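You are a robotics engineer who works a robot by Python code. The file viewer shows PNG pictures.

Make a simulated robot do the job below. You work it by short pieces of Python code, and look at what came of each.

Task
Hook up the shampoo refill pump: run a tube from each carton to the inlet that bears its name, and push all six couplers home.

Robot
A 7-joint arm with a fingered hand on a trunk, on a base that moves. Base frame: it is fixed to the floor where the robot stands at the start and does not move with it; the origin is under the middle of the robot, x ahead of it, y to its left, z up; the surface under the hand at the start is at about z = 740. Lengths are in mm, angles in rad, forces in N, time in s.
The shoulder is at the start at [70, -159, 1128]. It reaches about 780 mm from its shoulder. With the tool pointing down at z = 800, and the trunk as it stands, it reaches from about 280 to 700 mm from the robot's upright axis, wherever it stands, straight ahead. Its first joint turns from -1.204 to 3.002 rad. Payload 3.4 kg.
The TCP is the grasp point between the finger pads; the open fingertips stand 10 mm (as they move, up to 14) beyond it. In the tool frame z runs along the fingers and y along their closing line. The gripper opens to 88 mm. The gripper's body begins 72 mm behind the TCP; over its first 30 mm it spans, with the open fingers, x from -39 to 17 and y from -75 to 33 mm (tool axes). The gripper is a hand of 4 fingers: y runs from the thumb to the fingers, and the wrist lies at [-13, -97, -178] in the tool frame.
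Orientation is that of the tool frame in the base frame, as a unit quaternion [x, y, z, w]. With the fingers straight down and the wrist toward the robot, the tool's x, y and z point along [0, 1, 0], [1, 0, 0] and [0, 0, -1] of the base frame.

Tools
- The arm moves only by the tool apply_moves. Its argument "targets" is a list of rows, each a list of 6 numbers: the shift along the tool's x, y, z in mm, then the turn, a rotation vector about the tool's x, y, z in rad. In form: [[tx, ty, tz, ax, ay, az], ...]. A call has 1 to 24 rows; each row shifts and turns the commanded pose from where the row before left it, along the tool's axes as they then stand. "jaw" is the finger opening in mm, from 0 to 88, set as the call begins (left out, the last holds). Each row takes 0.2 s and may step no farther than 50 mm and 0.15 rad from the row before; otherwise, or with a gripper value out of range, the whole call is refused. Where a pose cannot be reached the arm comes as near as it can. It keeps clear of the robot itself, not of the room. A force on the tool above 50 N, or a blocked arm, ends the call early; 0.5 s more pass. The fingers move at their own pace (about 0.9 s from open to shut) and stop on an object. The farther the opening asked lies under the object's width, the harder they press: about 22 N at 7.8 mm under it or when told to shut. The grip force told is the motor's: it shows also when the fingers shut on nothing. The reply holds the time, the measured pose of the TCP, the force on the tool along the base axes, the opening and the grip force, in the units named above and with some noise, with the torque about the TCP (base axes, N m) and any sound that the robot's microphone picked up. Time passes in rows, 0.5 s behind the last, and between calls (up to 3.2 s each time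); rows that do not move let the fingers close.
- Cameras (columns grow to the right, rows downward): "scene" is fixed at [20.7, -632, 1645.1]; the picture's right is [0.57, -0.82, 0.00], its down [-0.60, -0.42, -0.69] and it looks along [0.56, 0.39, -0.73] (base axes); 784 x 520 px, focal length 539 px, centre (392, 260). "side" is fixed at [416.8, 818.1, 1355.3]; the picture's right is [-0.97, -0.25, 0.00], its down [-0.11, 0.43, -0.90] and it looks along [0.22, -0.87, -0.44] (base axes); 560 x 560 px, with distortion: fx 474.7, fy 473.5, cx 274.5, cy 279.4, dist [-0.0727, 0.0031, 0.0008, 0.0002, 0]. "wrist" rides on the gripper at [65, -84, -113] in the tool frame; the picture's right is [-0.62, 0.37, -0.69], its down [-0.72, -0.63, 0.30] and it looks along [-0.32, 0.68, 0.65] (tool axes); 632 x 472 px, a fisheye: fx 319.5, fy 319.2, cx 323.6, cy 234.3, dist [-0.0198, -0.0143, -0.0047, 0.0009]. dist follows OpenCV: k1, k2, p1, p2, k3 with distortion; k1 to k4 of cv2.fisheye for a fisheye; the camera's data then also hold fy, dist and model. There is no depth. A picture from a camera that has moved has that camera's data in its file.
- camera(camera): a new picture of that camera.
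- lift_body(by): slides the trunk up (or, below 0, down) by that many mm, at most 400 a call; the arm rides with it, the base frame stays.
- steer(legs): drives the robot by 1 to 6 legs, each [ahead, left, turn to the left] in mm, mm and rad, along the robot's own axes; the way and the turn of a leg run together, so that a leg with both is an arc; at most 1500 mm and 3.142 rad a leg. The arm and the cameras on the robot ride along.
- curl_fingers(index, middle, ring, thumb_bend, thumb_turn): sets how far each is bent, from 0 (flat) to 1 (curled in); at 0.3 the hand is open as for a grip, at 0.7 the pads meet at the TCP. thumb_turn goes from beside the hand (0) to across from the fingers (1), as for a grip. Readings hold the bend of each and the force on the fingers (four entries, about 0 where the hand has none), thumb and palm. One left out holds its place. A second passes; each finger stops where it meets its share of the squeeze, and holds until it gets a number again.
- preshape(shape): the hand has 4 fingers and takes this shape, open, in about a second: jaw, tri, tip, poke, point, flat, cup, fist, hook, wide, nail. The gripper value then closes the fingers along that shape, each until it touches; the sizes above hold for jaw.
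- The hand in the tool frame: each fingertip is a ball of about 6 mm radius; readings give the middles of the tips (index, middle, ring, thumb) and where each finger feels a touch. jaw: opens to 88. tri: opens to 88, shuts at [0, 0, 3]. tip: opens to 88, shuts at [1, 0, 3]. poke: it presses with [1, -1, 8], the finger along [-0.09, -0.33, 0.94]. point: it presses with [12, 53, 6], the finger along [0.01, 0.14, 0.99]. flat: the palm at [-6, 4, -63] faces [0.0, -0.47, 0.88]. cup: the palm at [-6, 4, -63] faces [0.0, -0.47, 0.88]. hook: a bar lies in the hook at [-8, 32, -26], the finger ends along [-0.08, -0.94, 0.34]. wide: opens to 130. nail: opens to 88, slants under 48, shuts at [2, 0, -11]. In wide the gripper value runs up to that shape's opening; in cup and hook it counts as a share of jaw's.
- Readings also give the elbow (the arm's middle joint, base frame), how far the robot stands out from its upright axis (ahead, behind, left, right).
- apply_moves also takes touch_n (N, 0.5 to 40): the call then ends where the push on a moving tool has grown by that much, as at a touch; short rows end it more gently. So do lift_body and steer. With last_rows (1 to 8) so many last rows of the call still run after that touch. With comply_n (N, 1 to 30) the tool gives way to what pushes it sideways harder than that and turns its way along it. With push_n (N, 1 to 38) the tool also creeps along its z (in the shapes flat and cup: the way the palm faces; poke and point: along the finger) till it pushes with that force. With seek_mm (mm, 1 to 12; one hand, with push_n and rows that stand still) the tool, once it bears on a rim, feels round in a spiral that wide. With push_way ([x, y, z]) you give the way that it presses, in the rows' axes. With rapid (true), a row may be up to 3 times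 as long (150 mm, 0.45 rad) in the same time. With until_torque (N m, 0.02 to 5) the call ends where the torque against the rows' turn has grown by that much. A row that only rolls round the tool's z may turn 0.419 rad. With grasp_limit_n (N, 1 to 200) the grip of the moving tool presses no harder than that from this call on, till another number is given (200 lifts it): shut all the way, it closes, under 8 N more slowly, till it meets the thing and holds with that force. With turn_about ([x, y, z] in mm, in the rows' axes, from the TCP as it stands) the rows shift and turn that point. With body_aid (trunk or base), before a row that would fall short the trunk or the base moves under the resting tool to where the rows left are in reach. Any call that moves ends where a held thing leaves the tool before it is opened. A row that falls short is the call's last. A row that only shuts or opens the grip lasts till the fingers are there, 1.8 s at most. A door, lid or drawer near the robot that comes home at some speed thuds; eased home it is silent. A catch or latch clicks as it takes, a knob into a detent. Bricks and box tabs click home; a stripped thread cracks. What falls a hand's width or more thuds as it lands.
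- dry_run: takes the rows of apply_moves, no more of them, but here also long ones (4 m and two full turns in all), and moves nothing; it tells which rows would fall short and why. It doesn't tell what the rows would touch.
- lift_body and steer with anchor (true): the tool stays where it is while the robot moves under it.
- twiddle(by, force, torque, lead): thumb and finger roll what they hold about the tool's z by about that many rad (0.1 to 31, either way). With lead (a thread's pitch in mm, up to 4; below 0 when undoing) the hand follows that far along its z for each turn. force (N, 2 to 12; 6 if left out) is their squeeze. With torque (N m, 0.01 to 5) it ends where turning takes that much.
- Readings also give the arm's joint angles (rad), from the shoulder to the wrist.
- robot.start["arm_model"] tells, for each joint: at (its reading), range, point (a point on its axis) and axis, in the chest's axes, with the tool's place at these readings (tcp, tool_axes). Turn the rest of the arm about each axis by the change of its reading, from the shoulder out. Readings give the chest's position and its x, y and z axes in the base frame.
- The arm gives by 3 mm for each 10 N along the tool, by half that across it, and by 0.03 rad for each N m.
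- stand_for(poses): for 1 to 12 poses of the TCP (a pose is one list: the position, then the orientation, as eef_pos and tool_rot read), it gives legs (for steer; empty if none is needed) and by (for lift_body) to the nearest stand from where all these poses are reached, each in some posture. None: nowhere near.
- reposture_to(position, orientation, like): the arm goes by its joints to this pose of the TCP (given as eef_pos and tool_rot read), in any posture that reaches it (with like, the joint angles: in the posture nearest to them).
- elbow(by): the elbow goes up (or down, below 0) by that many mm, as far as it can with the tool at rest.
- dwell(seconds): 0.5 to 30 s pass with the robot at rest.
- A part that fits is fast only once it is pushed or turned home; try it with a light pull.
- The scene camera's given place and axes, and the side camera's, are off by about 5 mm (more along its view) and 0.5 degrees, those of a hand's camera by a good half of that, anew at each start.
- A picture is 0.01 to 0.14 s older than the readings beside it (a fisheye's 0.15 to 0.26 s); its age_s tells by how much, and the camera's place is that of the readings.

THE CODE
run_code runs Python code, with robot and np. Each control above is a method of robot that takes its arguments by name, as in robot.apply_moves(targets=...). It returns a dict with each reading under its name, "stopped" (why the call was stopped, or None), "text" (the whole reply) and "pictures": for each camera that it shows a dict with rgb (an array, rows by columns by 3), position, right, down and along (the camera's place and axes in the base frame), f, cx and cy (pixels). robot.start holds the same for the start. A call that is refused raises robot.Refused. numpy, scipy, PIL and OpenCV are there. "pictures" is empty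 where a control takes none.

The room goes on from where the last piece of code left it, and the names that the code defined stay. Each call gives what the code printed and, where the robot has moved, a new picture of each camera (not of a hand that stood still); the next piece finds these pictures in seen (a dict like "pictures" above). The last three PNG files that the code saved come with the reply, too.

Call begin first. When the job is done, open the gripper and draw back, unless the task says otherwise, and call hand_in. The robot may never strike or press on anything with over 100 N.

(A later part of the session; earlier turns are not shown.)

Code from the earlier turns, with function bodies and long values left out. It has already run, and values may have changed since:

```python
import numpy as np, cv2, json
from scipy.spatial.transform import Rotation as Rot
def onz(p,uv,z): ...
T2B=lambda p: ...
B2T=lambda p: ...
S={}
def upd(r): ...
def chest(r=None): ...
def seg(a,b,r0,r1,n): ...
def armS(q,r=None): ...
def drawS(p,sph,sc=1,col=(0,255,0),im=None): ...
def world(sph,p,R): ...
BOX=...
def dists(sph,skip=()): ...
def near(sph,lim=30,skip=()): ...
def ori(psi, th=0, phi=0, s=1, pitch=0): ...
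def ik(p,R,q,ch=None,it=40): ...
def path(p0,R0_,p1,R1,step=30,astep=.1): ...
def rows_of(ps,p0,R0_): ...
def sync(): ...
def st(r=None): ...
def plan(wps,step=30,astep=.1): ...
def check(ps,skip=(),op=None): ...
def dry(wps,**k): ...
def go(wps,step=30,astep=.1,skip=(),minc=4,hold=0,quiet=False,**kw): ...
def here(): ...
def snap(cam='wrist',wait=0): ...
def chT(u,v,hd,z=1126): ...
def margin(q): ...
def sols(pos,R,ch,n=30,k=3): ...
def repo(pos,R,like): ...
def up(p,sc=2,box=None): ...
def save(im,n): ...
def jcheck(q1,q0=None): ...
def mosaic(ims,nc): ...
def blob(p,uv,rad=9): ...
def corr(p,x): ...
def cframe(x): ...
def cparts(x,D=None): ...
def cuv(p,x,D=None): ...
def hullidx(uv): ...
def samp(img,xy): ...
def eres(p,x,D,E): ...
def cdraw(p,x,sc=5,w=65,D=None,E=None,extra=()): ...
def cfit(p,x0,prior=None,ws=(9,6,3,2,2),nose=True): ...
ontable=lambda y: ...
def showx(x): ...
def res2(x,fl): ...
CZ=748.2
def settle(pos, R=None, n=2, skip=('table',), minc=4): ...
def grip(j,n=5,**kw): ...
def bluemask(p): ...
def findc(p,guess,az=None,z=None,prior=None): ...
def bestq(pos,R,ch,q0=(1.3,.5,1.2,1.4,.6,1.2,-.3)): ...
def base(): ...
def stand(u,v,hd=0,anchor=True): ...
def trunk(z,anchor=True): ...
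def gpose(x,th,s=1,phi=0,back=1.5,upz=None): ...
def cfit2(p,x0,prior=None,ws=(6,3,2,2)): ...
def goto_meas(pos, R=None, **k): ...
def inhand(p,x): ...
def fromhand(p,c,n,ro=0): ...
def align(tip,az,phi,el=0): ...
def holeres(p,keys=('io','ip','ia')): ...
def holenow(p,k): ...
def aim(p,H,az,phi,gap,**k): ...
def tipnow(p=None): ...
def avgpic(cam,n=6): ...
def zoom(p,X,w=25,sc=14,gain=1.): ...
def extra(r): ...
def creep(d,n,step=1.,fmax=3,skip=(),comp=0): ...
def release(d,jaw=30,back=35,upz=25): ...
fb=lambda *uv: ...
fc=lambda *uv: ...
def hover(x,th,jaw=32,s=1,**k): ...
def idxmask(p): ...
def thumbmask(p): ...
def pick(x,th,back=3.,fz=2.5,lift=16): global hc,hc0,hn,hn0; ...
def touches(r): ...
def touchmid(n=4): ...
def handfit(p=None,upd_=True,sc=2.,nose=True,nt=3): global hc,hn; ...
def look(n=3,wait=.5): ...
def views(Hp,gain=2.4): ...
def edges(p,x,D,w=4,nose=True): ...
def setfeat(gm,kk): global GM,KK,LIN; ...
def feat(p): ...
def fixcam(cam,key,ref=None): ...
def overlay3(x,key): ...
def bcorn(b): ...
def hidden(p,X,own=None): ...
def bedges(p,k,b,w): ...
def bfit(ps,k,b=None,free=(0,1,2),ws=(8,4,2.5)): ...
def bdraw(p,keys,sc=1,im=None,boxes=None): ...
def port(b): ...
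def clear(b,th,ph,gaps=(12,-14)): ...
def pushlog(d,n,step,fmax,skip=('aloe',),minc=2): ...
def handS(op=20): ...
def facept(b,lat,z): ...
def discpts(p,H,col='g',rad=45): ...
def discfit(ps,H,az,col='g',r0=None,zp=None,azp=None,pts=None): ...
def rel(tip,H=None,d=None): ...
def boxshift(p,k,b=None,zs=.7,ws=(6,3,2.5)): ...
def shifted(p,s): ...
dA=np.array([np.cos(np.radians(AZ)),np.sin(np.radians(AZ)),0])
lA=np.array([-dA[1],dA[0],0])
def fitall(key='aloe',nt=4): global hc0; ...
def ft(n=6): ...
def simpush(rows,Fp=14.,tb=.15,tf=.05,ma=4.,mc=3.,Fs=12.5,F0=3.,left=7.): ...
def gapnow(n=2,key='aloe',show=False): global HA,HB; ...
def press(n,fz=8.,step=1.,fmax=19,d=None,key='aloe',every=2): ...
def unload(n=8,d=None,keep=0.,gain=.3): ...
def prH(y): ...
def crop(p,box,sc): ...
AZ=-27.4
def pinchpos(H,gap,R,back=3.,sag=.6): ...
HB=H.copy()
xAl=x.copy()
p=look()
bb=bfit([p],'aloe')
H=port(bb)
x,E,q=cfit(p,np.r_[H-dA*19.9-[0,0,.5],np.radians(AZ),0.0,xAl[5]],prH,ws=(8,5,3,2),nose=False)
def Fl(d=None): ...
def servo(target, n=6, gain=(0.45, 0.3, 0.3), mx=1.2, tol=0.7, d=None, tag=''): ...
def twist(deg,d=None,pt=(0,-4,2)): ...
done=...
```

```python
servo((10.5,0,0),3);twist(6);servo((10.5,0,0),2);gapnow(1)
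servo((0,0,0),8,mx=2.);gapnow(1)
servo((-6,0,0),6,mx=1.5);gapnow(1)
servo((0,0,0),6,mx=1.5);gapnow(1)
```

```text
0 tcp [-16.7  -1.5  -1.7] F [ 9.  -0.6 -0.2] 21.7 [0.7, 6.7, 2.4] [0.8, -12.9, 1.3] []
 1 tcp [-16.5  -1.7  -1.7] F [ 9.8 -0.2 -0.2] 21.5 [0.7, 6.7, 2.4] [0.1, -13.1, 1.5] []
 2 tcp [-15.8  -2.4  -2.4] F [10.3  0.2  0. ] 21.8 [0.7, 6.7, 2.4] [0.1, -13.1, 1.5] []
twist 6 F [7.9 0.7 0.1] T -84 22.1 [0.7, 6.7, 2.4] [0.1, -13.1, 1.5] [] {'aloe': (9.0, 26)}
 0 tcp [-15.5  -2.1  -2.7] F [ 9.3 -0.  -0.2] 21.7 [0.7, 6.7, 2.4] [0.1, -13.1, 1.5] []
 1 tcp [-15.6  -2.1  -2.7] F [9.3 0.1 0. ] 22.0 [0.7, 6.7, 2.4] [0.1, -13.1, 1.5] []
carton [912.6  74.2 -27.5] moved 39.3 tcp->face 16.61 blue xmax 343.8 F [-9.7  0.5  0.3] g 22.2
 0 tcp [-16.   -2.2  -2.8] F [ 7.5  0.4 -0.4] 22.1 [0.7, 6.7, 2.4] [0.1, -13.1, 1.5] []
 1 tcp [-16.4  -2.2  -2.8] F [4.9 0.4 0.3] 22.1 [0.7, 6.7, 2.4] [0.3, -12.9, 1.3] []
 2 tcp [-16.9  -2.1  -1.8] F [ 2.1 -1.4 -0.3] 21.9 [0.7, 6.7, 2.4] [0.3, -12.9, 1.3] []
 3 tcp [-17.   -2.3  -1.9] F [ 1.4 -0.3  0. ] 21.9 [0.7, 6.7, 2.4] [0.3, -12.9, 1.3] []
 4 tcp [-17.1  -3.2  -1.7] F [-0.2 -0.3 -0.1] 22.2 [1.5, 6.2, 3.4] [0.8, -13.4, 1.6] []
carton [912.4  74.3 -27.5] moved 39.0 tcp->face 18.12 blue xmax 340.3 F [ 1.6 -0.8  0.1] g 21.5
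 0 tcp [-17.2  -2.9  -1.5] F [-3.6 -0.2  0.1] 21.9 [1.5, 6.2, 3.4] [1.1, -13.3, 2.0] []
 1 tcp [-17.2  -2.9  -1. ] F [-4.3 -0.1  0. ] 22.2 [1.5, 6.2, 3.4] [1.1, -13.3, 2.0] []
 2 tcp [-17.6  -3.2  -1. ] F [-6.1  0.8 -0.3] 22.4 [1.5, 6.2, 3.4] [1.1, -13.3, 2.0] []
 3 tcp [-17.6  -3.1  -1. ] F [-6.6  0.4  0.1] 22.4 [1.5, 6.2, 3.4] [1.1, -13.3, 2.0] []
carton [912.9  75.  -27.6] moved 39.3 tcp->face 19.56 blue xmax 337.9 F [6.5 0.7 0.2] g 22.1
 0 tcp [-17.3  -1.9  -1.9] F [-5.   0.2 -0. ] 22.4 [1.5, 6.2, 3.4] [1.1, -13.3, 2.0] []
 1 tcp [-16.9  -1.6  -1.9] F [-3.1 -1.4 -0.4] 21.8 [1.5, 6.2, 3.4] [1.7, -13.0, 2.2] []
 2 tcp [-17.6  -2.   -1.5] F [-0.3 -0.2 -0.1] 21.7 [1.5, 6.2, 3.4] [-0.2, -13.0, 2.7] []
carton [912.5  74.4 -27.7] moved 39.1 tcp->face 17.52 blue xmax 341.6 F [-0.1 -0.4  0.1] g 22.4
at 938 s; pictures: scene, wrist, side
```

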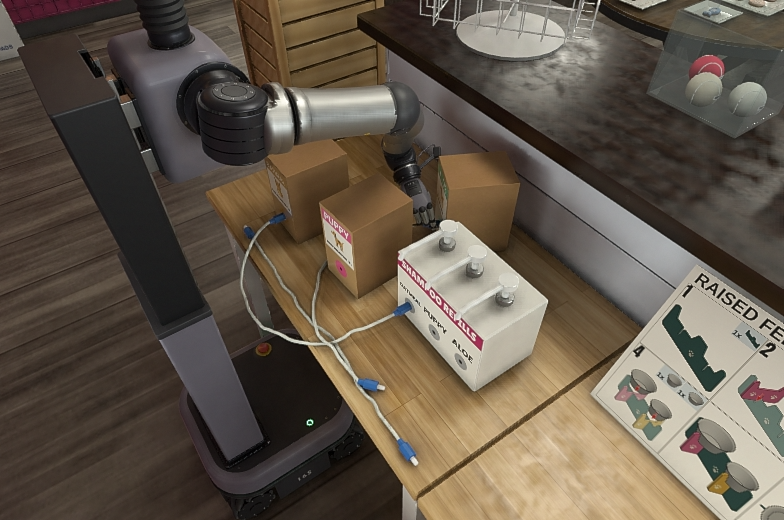

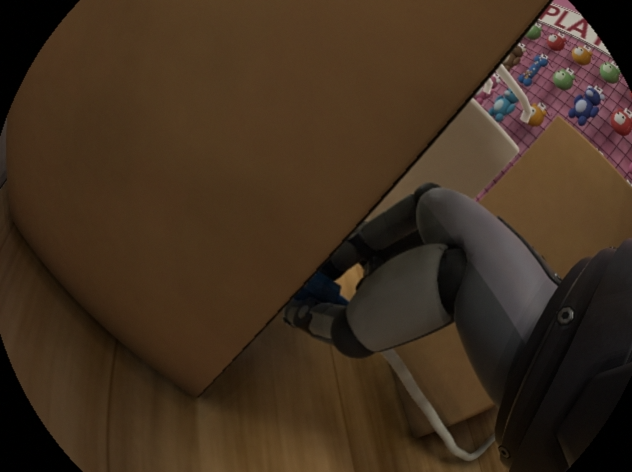

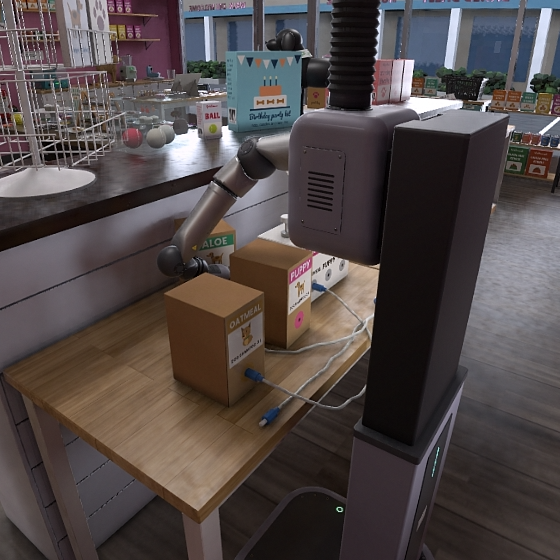

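```python
servo((-8,0,-2),8,mx=1.5)
for i in range(18):
    f=Fl();m=-dA*1.0+lA*np.clip(f[1]*.2,-.5,.5)+np.array([0,0,np.clip((f[2]+2.5)*.25,-.5,.5)])
    ps=[(S['cp']+T2B(m),S['cR'])]*3;r=upd(robot.apply_moves(targets=rows_of(ps,S['cp'],S['cR'])));S['cp']=ps[0][0]
    q=B2T(S['p'])-HB;print(i,np.round([q@dA,q@lA,q[2]],1),'F',np.round(Fl(),1),r['grasp_force'],r['fingertips'][0],r['fingertips'][3],extra(r))
    if extra(r) or Fl()[0]<-14: break
    if i%3==2:
        p=gapnow(1)
        if (port(BOX['aloe'])-B2T(p['tp']))@dA>22.5: break
```

```text
0 tcp [-18.   -2.1  -1.5] F [-2.2 -0.  -0.3] 22.2 [1.5, 6.2, 3.4] [-0.2, -13.0, 2.7] []
 1 tcp [-17.6  -2.2  -0.6] F [-4.   1.1  0.2] 21.8 [1.5, 6.2, 3.4] [-0.2, -13.5, 2.1] []
 2 tcp [-17.9  -2.2  -0.4] F [-6.   0.9 -0.2] 21.7 [1.5, 6.2, 3.4] [-0.2, -13.5, 2.1] []
 3 tcp [-18.7  -2.2  -0.4] F [-7.2  0.9 -0.3] 21.9 [1.5, 6.2, 3.4] [1.6, -14.3, 2.8] []
 4 tcp [-18.6  -2.2  -0.2] F [-8.1  0.5 -0. ] 22.2 [1.5, 6.2, 3.4] [-0.3, -14.5, 2.0] []
 5 tcp [-18.3  -2.5  -1.3] F [-7.5 -0.7 -2. ] 21.5 [1.5, 6.2, 3.4] [-0.3, -14.5, 2.0] []
0 [-18.7  -2.6  -1.1] F [-8.9 -0.3 -2.8] 21.6 [1.5, 6.2, 3.4] [-0.3, -14.5, 2.0] []
1 [-21.   -2.4  -0.8] F [-8.8  0.4 -2.8] 22.1 [1.5, 6.2, 3.4] [-0.3, -14.5, 2.0] []
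2 [-21.2  -2.1  -0.7] F [-9.  -0.2 -3. ] 22.3 [1.5, 6.2, 3.4] [-0.3, -14.5, 2.0] []
carton [911.4  74.9 -27.6] moved 37.9 tcp->face 20.41 blue xmax 339.0 F [ 9.3 -0.9 -3.1] g 22.1
3 [-23.5  -0.5   0.4] F [-8.4 -0.9 -3.3] 21.3 [1.5, 6.2, 3.4] [-0.3, -14.5, 2.0] []
4 [-23.7  -0.8   0.1] F [-8.9 -0.4 -1.3] 22.4 [1.5, 6.2, 3.4] [-0.3, -14.5, 2.0] []
5 [-23.9  -2.   -0.8] F [-9.8  0.3 -1. ] 21.9 [1.5, 6.2, 3.4] [-0.3, -14.5, 2.0] []
carton [908.1  75.9 -28. ] moved 34.5 tcp->face 20.46 blue xmax 339.4 F [ 9.3  0.4 -2.2] g 21.8
6 [-24.1  -2.1  -0.6] F [-9.7  0.4 -2.6] 21.9 [1.5, 6.2, 3.4] [-0.3, -14.5, 2.0] []
7 [-25.9  -3.2   0.1] F [-9.6  0.6 -3.3] 22.6 [1.5, 6.2, 3.4] [-0.3, -14.5, 2.0] []
8 [-28.4  -2.5  -0.4] F [-8.1  0.2 -2.2] 22.1 [1.5, 6.2, 3.4] [-0.3, -14.5, 2.0] []
carton [906.5  78.4 -27.9] moved 32.2 tcp->face 20.93 blue xmax 337.8 F [ 7.7 -0.  -1.9] g 22.3
9 [-28.5  -2.5  -0.5] F [-7.9 -0.  -1.8] 22.1 [1.7, 6.8, 3.8] [-0.3, -14.5, 2.0] []
10 [-29.3  -2.9   1.1] F [-8.8  0.8 -2.1] 21.9 [1.7, 6.8, 3.8] [-0.3, -14.5, 2.0] []
11 [-31.1  -1.2   0.1] F [-8.2 -0.6 -3.1] 22.1 [1.7, 6.8, 3.8] [-0.3, -14.5, 2.0] []
carton [904.2  78.9 -27.8] moved 29.8 tcp->face 21.34 blue xmax 335.7 F [ 8.2 -0.7 -2.8] g 21.3
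12 [-31.5  -1.2  -0.3] F [-8.9 -0.2 -1.4] 22.0 [1.7, 6.8, 3.8] [1.0, -14.0, 2.1] []
13 [-33.5  -1.8   1. ] F [-8.9  0.3 -2.5] 22.1 [1.7, 6.8, 3.8] [1.0, -14.0, 2.1] []
14 [-33.6  -1.9   1. ] F [-8.8  0.3 -2.9] 21.7 [1.7, 6.8, 3.8] [1.0, -14.0, 2.1] []
carton [902.5  79.9 -28. ] moved 27.8 tcp->face 21.95 blue xmax 338.7 F [10.   0.3 -3.1] g 21.9
15 [-33.6  -1.9   1. ] F [-9.6  0.7 -2.8] 21.4 [1.7, 6.8, 3.8] [1.0, -14.0, 2.1] []
16 [-36.4  -2.    0. ] F [-8.6  0.6 -3.4] 22.2 [1.7, 6.8, 3.8] [1.0, -14.0, 2.1] []
17 [-36.5  -2.   -0.1] F [-8.5  0.6 -2.8] 21.9 [1.7, 6.8, 3.8] [1.0, -14.0, 2.1] []
carton [899.3  81.1 -28. ] moved 24.4 tcp->face 22.02 blue xmax 336.1 F [ 9.3  0.5 -2.9] g 22.0
at 959 s; pictures: scene, wrist, side
```

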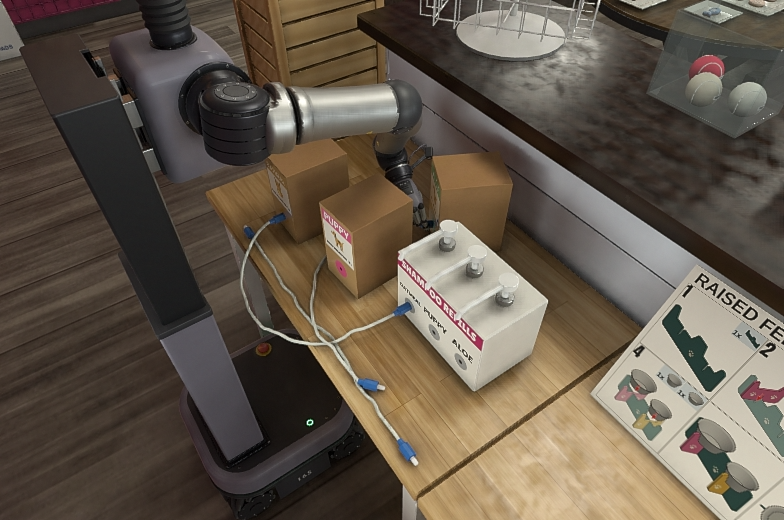

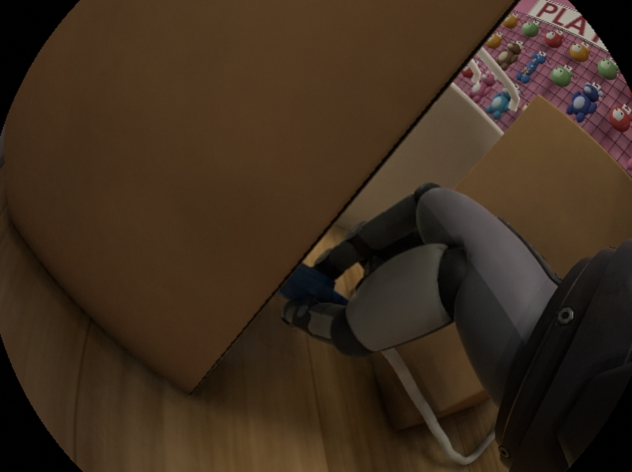

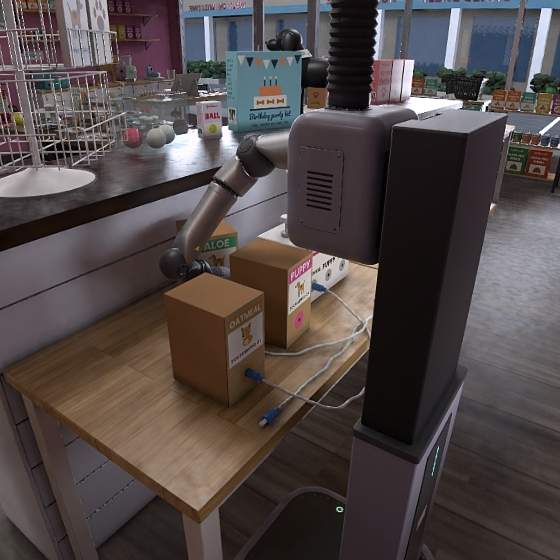

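```python
HB=port(BOX['aloe']);HB[2]=789.;HA=HB.copy()
servo((0,0,0),6,mx=2.);servo((8.5,0,0),7,mx=1.6);twist(-6);servo((8.5,0,0),2);twist(6);gapnow(1)
servo((0,0,0),6,mx=2.);sync()
grip(30,5)
up_=-B2T(S['cR'][:,2])
go([(here()+up_*24,None)],step=6,skip=('table',),minc=2)
pe=look()
go([((812,175,818),ori(-28,24,-12))],step=10,skip=('table',),minc=4)
p=look();w1=p
sc_=avgpic('scene',5);save(np.hstack([zoom(pe,HA-dA*12,55,6,2.4),zoom(p,HA-dA*12,55,6,2.4)]),'a')
```

```text
0 tcp [-21.1  -4.6  -0.6] F [-6.5 -0.8 -0.2] 21.6 [1.7, 6.8, 3.8] [1.6, -12.7, 1.9] []
 1 tcp [-19.3  -4.4  -1.4] F [-2.5 -1.3 -0.6] 22.6 [1.7, 6.1, 3.6] [0.3, -12.9, 1.9] []
 2 tcp [-19.3  -4.7  -1.3] F [-1.9 -0.4 -0.4] 22.1 [1.7, 6.1, 3.6] [0.3, -12.9, 1.9] []
 3 tcp [-18.9  -4.7  -1.3] F [-0.   0.5 -0.8] 22.3 [1.7, 6.1, 3.6] [0.3, -12.9, 1.9] []
 4 tcp [-18.9  -4.7  -1.3] F [ 0.6  0.8 -1.2] 22.3 [1.7, 6.1, 3.6] [0.3, -12.9, 1.9] []
 5 tcp [-18.9  -4.7  -1.3] F [ 0.6  0.6 -0.6] 21.2 [1.7, 6.1, 3.6] [0.3, -12.9, 1.9] []
 0 tcp [-18.7  -4.4  -1.2] F [ 1.8 -1.4 -1.4] 22.0 [1.7, 6.1, 3.6] [0.3, -12.9, 1.9] []
 1 tcp [-17.9  -2.5  -0.2] F [ 4.6 -0.3 -0.4] 22.2 [1.7, 6.1, 3.6] [-0.7, -13.1, 1.2] []
 2 tcp [-17.2  -2.5   0. ] F [ 7.6 -0.9 -1.2] 22.0 [1.7, 6.1, 3.6] [-0.7, -13.1, 1.2] []
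 3 tcp [-17.9  -3.7  -1.3] F [ 7.5 -0.6 -0. ] 21.8 [1.7, 6.1, 3.6] [-0.7, -13.1, 1.2] []
 4 tcp [-17.8  -3.8  -1.1] F [ 9.   0.5 -1.5] 22.1 [1.7, 6.1, 3.6] [-0.7, -13.1, 1.2] []
 5 tcp [-17.8  -3.9  -1.4] F [ 8.8 -0.1  0. ] 22.2 [1.7, 6.1, 3.6] [-0.7, -13.1, 1.2] []
twist -6 F [ 9.1 -0.1  0.3] T -7 21.7 [1.1, 6.9, 2.7] [0.9, -12.9, 1.0] [] {'puppy': (29.2, 21), 'aloe': (10.6, 26)}
twist 6 F [ 8.3  0.3 -0.5] T -80 21.9 [1.1, 6.9, 2.7] [0.8, -13.4, 0.7] [] {'puppy': (24.3, 21), 'aloe': (12.3, 26)}
carton [899.   80.9 -28. ] moved 24.3 tcp->face 18.89 blue xmax 340.1 F [-8.4  0.7  0.1] g 22.2
 0 tcp [-18.4  -2.1  -1.9] F [ 5.6  0.4 -1.2] 22.1 [2.0, 6.1, 3.3] [0.8, -13.4, 0.7] []
 1 tcp [-19.6  -2.4  -1.7] F [ 2.9  1.4 -1.8] 21.5 [2.0, 6.1, 3.3] [0.8, -13.4, 0.7] []
 2 tcp [-20.1  -2.5  -2.2] F [ 0.9  0.8 -0.4] 22.1 [2.0, 6.1, 3.3] [1.6, -12.7, 0.9] []
 3 tcp [-20.3  -2.5  -2.2] F [-0.6  0.6 -0.1] 21.7 [2.0, 6.1, 3.3] [1.6, -12.7, 0.9] []
T [815.13 122.76 786.6 ] err [ 0.42 -0.27 -0.2 ] aerr [-0.11 -0.14 -0.14] F [ 0.2  -0.11 -1.07] op 30.5 g 0.0 q [1.41 0.1  0.74 1.26 1.5  1.65 0.23] 
  tips [[0.6, 21.0, 3.8], [-7.1, -3.0, -40.0], [-21.1, -5.9, -47.3], [0.4, -20.5, 3.1]] [0.0, 0.0, 0.0, 0.0, 0.0, 0.1]
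T [809.8 130.9 807.2] err [-0.84 -0.33 -1.78] aerr [-0.11 -0.14 -0.14] F [ 0.36 -0.93 -0.3 ] op 30.5 g 0.0 q [1.47 0.11 0.76 1.34 1.52 1.68 0.27] 
T [812.57 173.99 818.7 ] err [ 0.57 -1.01  0.7 ] aerr [-0.59  0.22 -0.27] F [-0.03  0.63 -0.2 ] op 30.5 g 0.0 q [ 1.46 -0.    0.79  1.3   1.53  1.73  0.38]
at 985 s; pictures: scene, wrist, side, a.png
```

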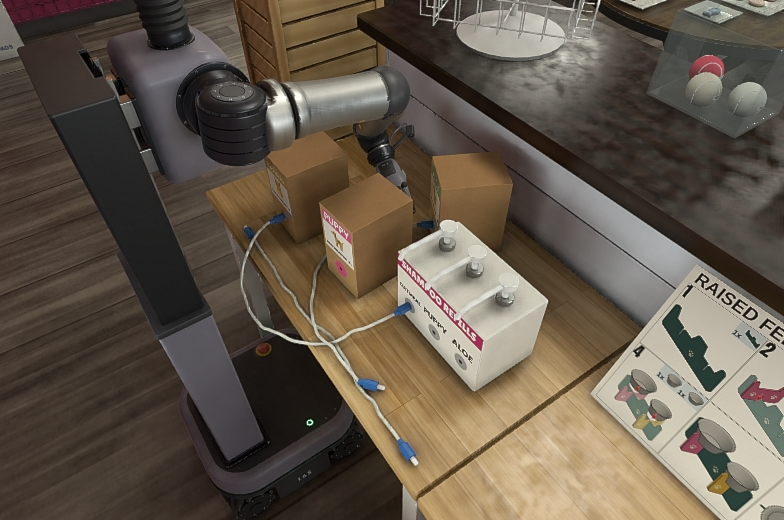

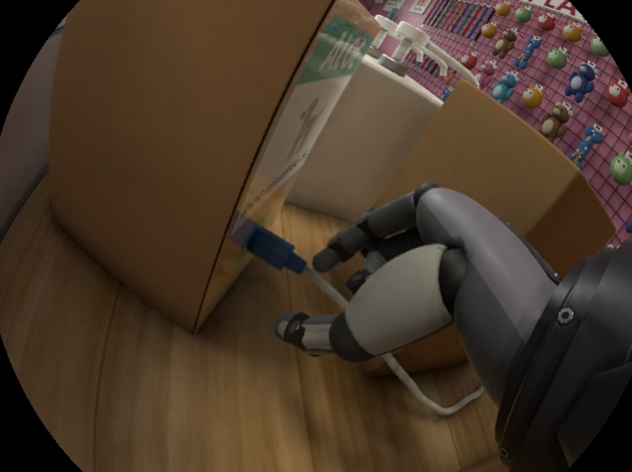

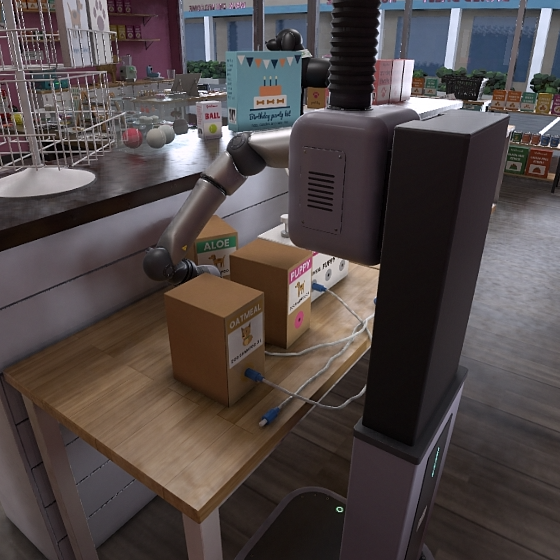

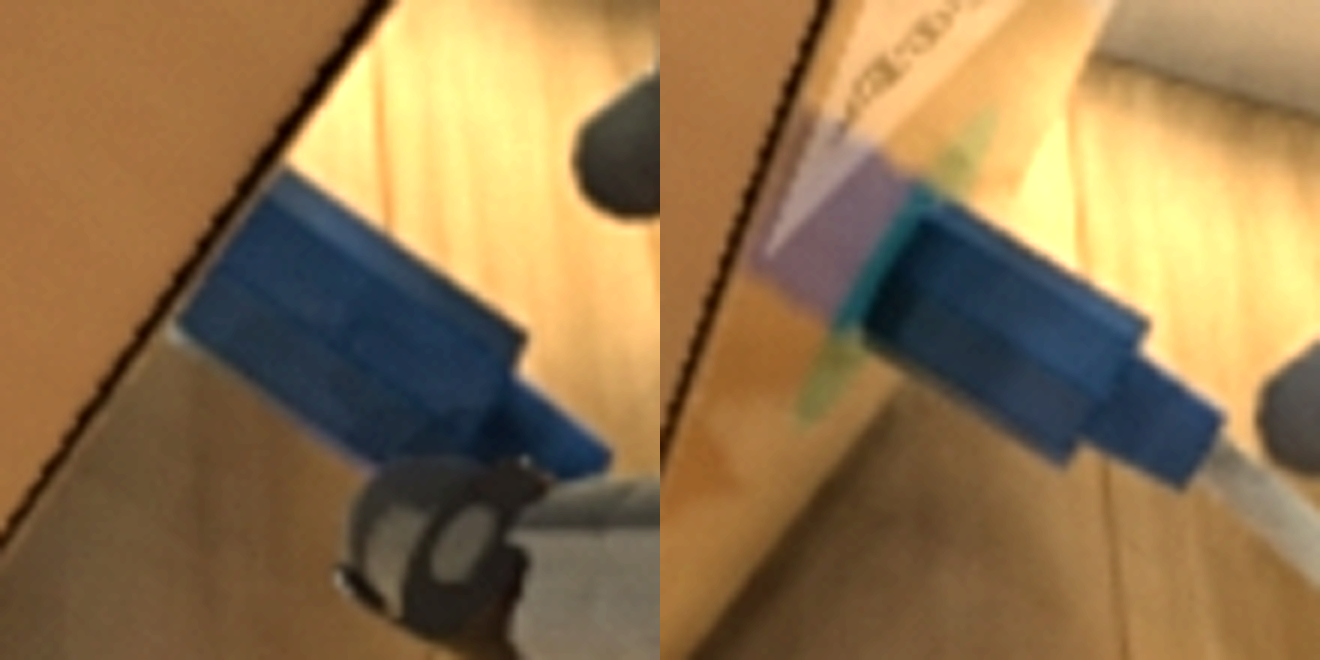

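```python
go([((815,200,840),ori(-20,20,-8)),((805,215,930),ori(-10,15,0)),((770,215,1010),ori(0,20,0))],step=20,skip=('table',),minc=4)
sc_=avgpic('scene',3)
def blues(p,z=748.2,minarea=25):
    m=bluemask(p).astype(np.uint8);n,lab,stt,cen=cv2.connectedComponentsWithStats(m)
    return [(np.round(cen[i]).tolist(),int(stt[i,4]),np.round(B2T(onz(p,cen[i],z))[:2]).tolist()) for i in range(1,n) if stt[i,4]>minarea]
print(blues(sc_))
stand(86,266,0,anchor=False)
sc_=avgpic('scene',3);save(up(sc_,3,(220,200,480,480)),'a')
```

```text
T [ 771.08  215.35 1009.3 ] err [ 1.08  0.35 -0.7 ] aerr [-0.42  0.02 -0.09] F [ 0.3   0.33 -0.7 ] op 30.1 g 0.1 q [2.05 0.26 1.03 2.12 1.58 1.7  0.26] 
[([277.0, 218.0], 84, [562.0, 390.0]), ([425.0, 224.0], 65, [850.0, 169.0]), ([249.0, 232.0], 60, [483.0, 384.0]), ([403.0, 309.0], 130, [656.0, -14.0]), ([368.0, 384.0], 178, [500.0, -124.0]), ([405.0, 449.0], 198, [486.0, -267.0])]
T [ 487.09  215.3  1007.7 ] err [0. 0. 0.] aerr [0. 0. 0.] F [1.09 0.52 0.1 ] op 30.1 g 0.0 q [2.05 0.26 1.02 2.12 1.58 1.7  0.27] 
base [ 83.38 266.26   0.35] 1207.7 [439.0, 247.0, 238.0, 277.0]
at 990 s; pictures: scene, wrist, side, a.png
```

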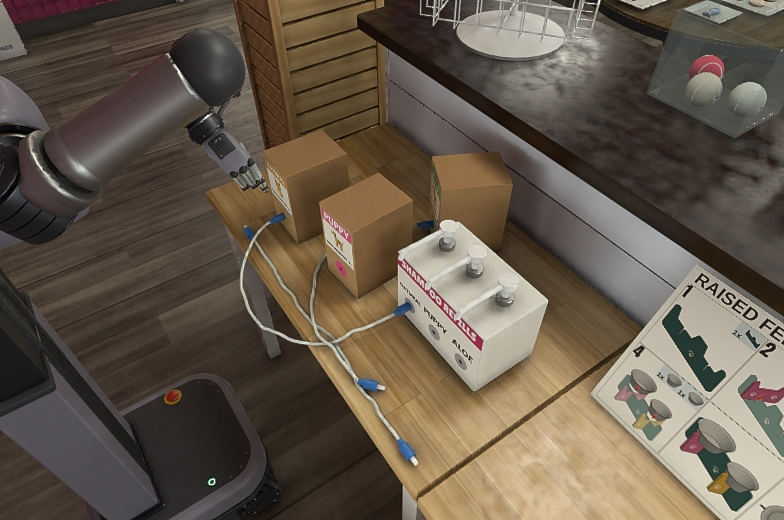

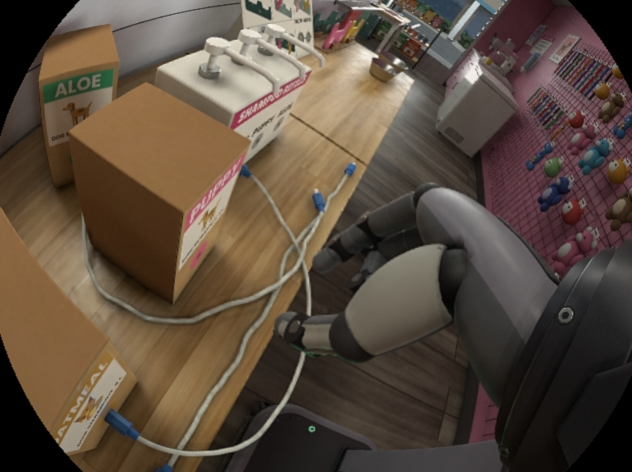

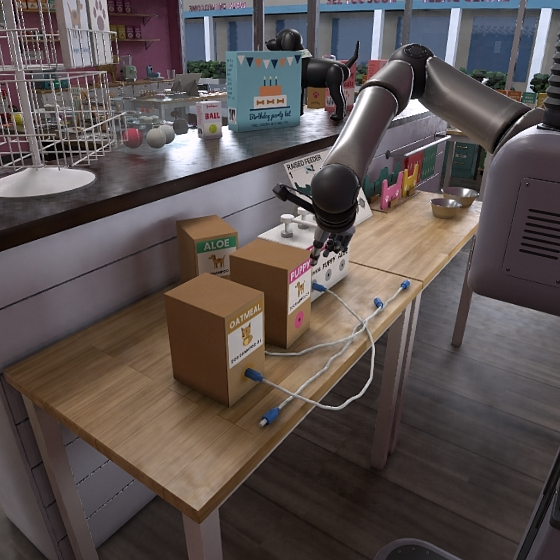

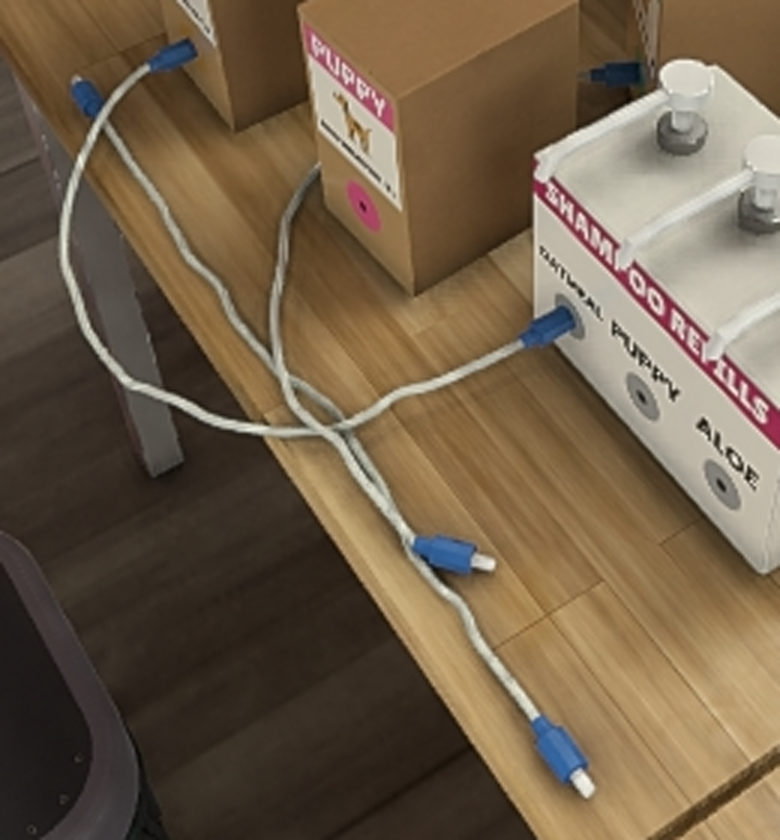

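```python
stand(86,160,0,anchor=False)
x0=np.array([503,-127,CZ,np.radians(-45),0,0]);pos,R=hover(x0,30);print(pos)
wp=[((470,20,930),ori(-15,25,0)),((470,-90,830),ori(-35,30,0)),(pos+[0,0,12],R)]
dry(wp,skip=('table',))
go(wp,skip=('table',),step=30)
p=look();x,E=findc(p,x0[:2],-45);save(cdraw(p,x,E=E),'a');xCt=x.copy()
```

```text
T [ 486.    105.24 1009.6 ] err [0. 0. 0.] aerr [0. 0. 0.] F [-0.04 -0.44 -0.3 ] op 30.1 g 0.0 q [2.05 0.26 1.02 2.12 1.58 1.7  0.27] 
base [ 83.81 162.34   0.23] 1207.9 [437.0, 248.0, 261.0, 279.0]
[ 495.58 -119.58  770.4 ]
({}, 0.001, array([1.54, 0.5 , 0.6 , 1.61, 1.32, 1.39, 0.66]))
every row is in reach
fingertips at the last pose, as now bent (base frame): [[403.0, -297.0, 779.0], [414.0, -262.0, 812.0], [410.0, -246.0, 811.0], [441.0, -279.0, 779.0]]
T [ 496.41 -117.59  781.2 ] err [ 0.83  1.99 -1.2 ] aerr [-0.17  0.07  0.02] F [ 1.11 -0.11 -0.4 ] op 30.1 g 0.0 q [1.55 0.49 0.58 1.62 1.33 1.38 0.67] 
coupler [ 499.87 -131.83  748.16  -52.04   -0.61  -14.16] (72, 0.14)
at 996 s; pictures: scene, wrist, side, a.png
```

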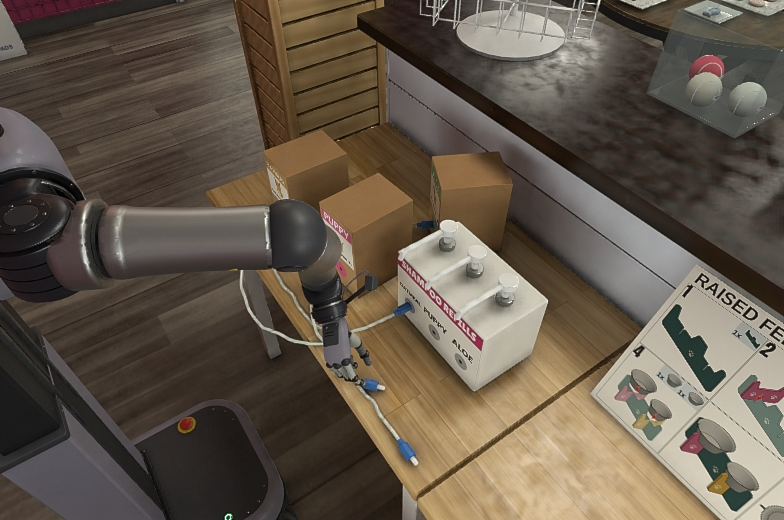

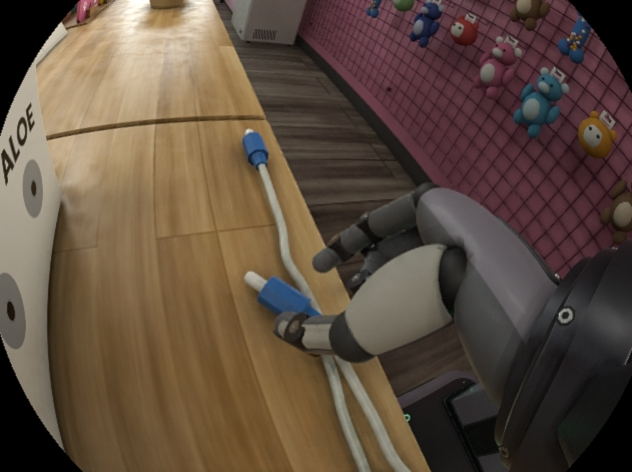

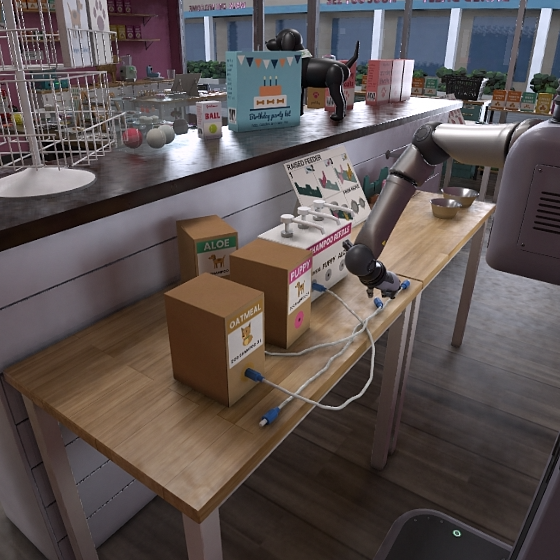

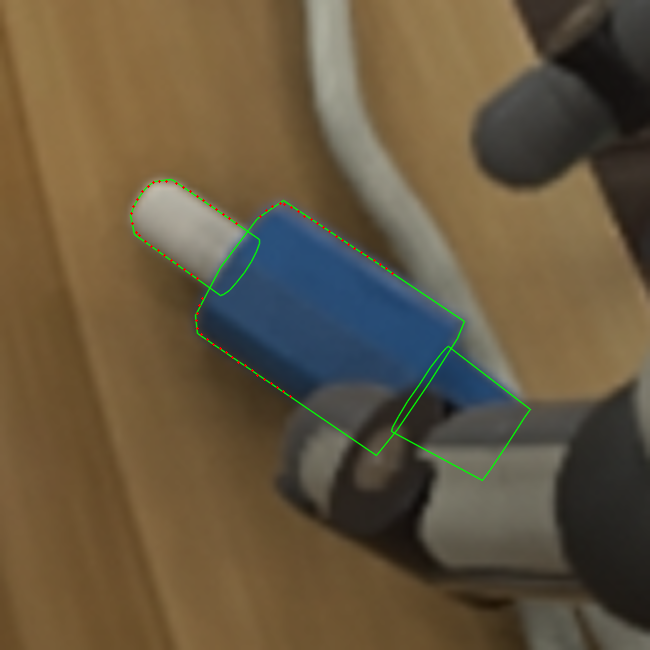

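```python
n=np.array([np.cos(x[3]),np.sin(x[3]),0]);l=np.array([-n[1],n[0],0])
for uv in [(270,190),(282,230),(285,252),(292,268),(302,283),(311,297),(318,308),(346,364),(360,395),(328,360),(336,390)]:
    W=B2T(onz(p,uv,743.2));print(uv,W[:2],'along',round((W-x[:3])@n,1),'left',round((W-x[:3])@l,1))
save(up(p,5,(230,200,400,400)),'a')
```

```text
(270, 190) [ 478.99 -227.24] along 62.4 left -75.2
(282, 230) [ 481.66 -186.76] along 32.1 left -48.1
(285, 252) [ 485.51 -168.15] along 19.8 left -33.7
(292, 268) [ 484.98 -155.09] along 9.2 left -26.0
(302, 283) [ 482.36 -143.  ] along -2.0 left -20.7
(311, 297) [ 480.28 -132.16] along -11.8 left -15.6
(318, 308) [ 478.77 -123.87] along -19.3 left -11.7
(346, 364) [476.51 -85.04] along -51.3 left 10.4
(360, 395) [476.46 -64.61] along -67.4 left 22.9
(328, 360) [485.91 -90.75] along -41.0 left 14.3
(336, 390) [488.65 -72.47] along -53.7 left 27.7
at 996 s; pictures: a.png
```

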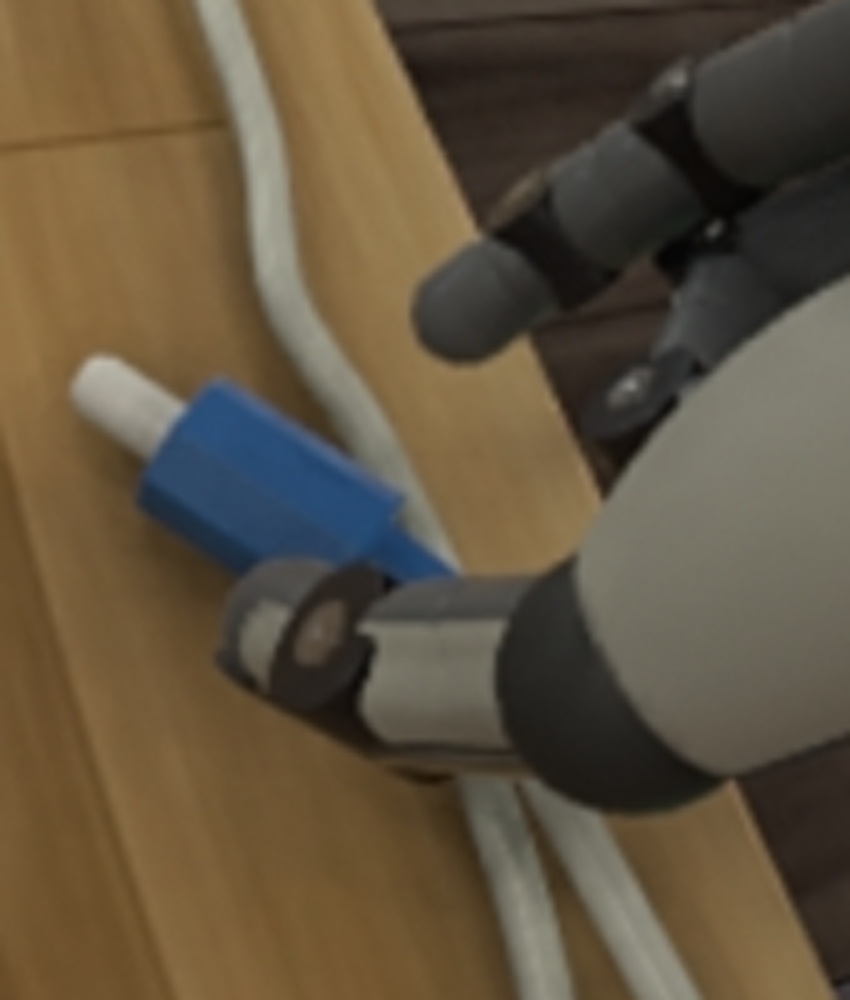

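```python
grip(28,4)
th=30
g,R=gpose(x,th,back=2.,upz=749.)
go([(here()+g+n*12+l*4+[0,0,18]-B2T(p['tp']),R)],step=8,skip=('table',),minc=2)
p2=look();x,E,q=cfit2(p2,x,lambda y:[(y[2]-CZ)*2,y[4]*30],ws=(9,6,3,2));print(showx(x),q,inhand(p2,x))
g,R=gpose(x,th,back=2.,upz=749.)
go([(here()+g+n*12+l*4-B2T(p2['tp']),R)],step=5,skip=('table',),minc=2,hold=3)
p3=look(1);print(S['r']['mean force'],S['r']['finger forces'])
go([(here()-n*12-l*4,R)],step=3,skip=('table',),minc=2,hold=3)
p4=look(2);print(S['r']['mean force'],S['r']['finger forces'])
save(np.hstack([up(q_,4,(230,220,380,370)) for q_ in (p3,p4)]),'a')
x,E,q=cfit2(p4,x,lambda y:[(y[2]-CZ)*2,y[4]*30],ws=(9,6,3,2));print(showx(x),q,inhand(p4,x))
```

```text
T [ 496.54 -117.64  781.3 ] err [ 0.96  1.93 -1.1 ] aerr [-0.3  -0.01  0.01] F [-0.24 -0.13  0.05] op 28.2 g 0.0 q [1.55 0.49 0.58 1.62 1.33 1.38 0.67] 
  tips [[-0.3, 20.1, 2.6], [-7.1, -3.0, -40.0], [-21.1, -5.9, -47.3], [0.4, -20.5, 3.1]] [0.0, 0.0, 0.0, 0.1, 0.1, 0.0]
T [ 506.87 -137.25  770.3 ] err [-1.46  0.34 -0.51] aerr [-0.06  0.27 -0.14] F [-0.78 -1.04 -0.9 ] op 28.2 g 0.1 q [1.5  0.49 0.62 1.46 1.42 1.37 0.61] 
[ 500.01 -131.31  748.14  -51.67   -1.62    3.54] (55, 0.13) (array([-16.99,   3.1 ,  13.71]), array([ 0.85, -0.01,  0.52]))
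T [ 509.  -135.8  753. ] err [-0.35  1.74 -0.92] aerr [ 0.05  0.07 -0.12] F [-0.2  -0.17 -0.31] op 28.2 g 0.1 q [1.45 0.46 0.62 1.39 1.42 1.35 0.59] 
[0.13, 0.23, -0.07] [0.1, 0.0, 0.1, 0.0, 0.0, 0.0]
T [ 497.45 -129.06  753.9 ] err [-1.36  1.48 -0.02] aerr [ 0.05  0.07 -0.12] F [ 0.8  -0.64  1.06] op 28.2 g 0.0 q [1.45 0.46 0.61 1.44 1.41 1.36 0.64] 
[0.35, -0.38, 0.78] [0.1, 0.1, 0.0, 0.0, 0.0, 0.1]
[ 500.25 -130.88  748.14  -52.19   -1.32    1.73] (84, 0.14) (array([0.15, 0.27, 6.1 ]), array([0.86, 0.01, 0.52]))
at 1004 s; pictures: scene, wrist, side, a.png
```

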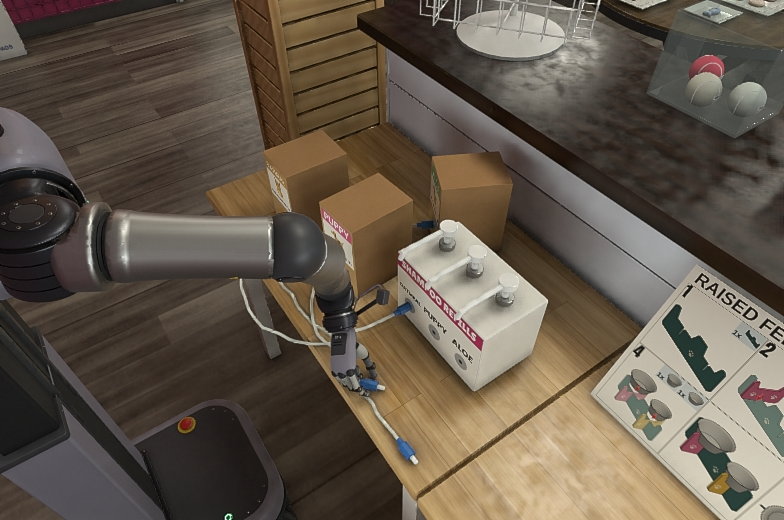

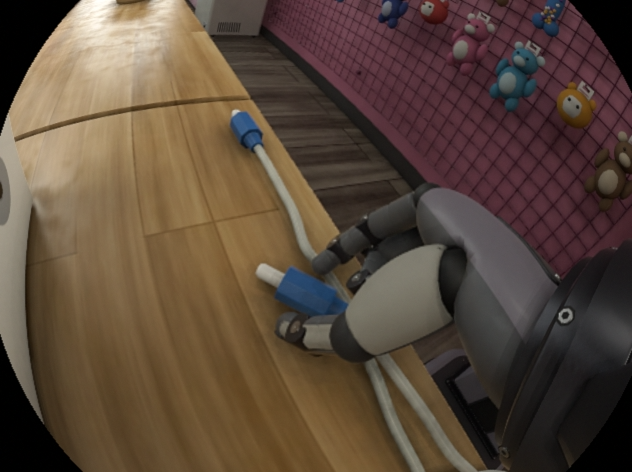

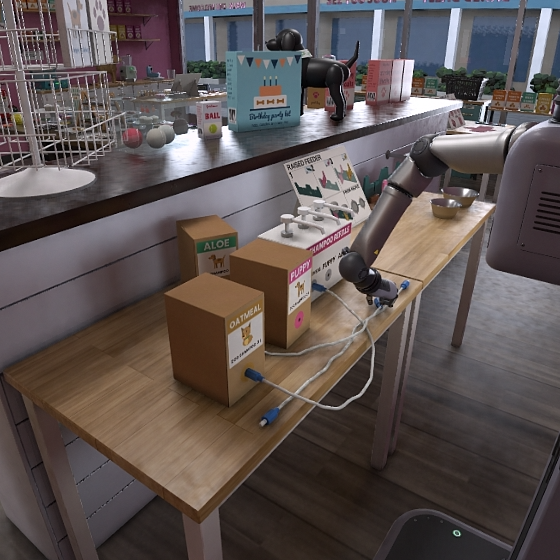

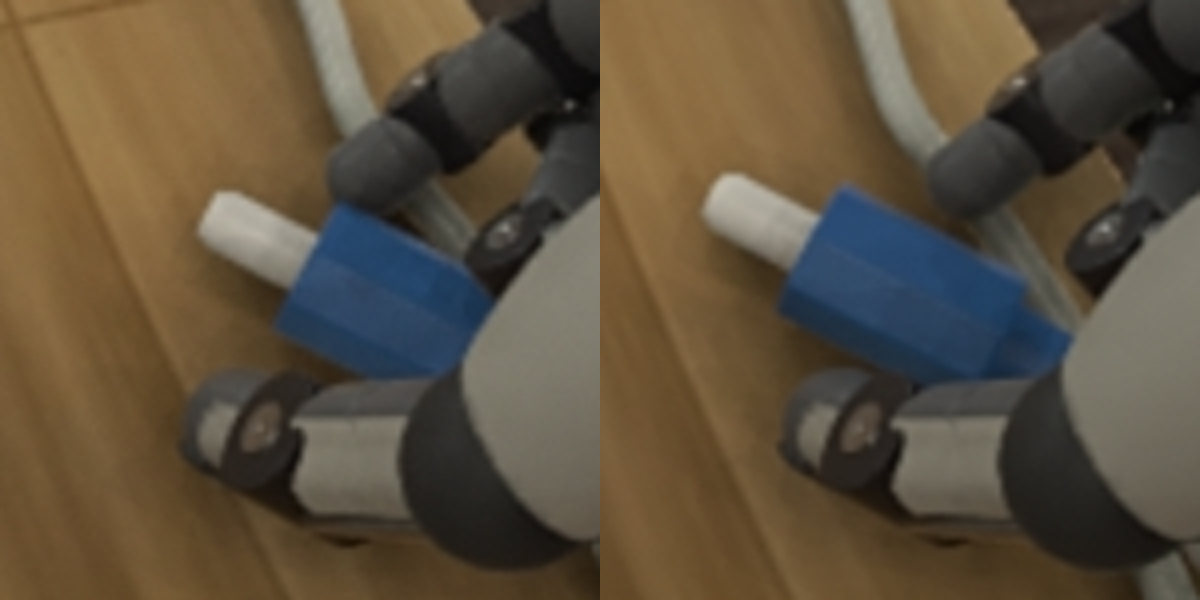

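```python
go([(here()+n*12+l*3.5,R)],step=4,skip=('table',),minc=2,hold=1,quiet=True)
go([(here()-[0,0,2.5],None)],skip=('table',),minc=2,hold=3,quiet=True)
for i in range(6):
    F=S['r']['mean force'][2];print(B2T(S['p']),F)
    if F>.8: break
    go([(here()-[0,0,.7],None)],skip=('table',),minc=2,hold=3,quiet=True)
p3=look(1)
go([(here()-l*5,R),(here()-n*12-l*5,R),(here()-n*13-l*3.5,R)],step=3,skip=('table',),minc=2,hold=3)
p4=look(2);print(S['r']['mean force'],S['r']['finger forces'])
save(np.hstack([up(q_,4,(230,220,380,370)) for q_ in (p3,p4)]),'a')
x,E,q=cfit2(p4,x,lambda y:[(y[2]-CZ)*2,y[4]*30],ws=(9,6,3,2));print(showx(x),q,inhand(p4,x))
```

```text
[ 509.01 -136.97  748.8 ] 1.19
T [ 497.69 -128.01  750.1 ] err [-0.51  1.74 -1.32] aerr [ 0.05  0.07 -0.12] F [-0.32  0.32 -0.03] op 28.7 g 0.1 q [1.45 0.46 0.61 1.44 1.41 1.35 0.64] 
[-0.07, -0.33, 0.37] [0.0, 0.0, 0.0, 0.1, 0.0, 0.0]
[ 500.01 -127.67  748.11  -46.1    -1.7     4.39] (86, 0.16) (array([ 1.65, -0.5 ,  2.61]), array([ 0.85, -0.1 ,  0.52]))
at 1011 s; pictures: scene, wrist, side, a.png
```

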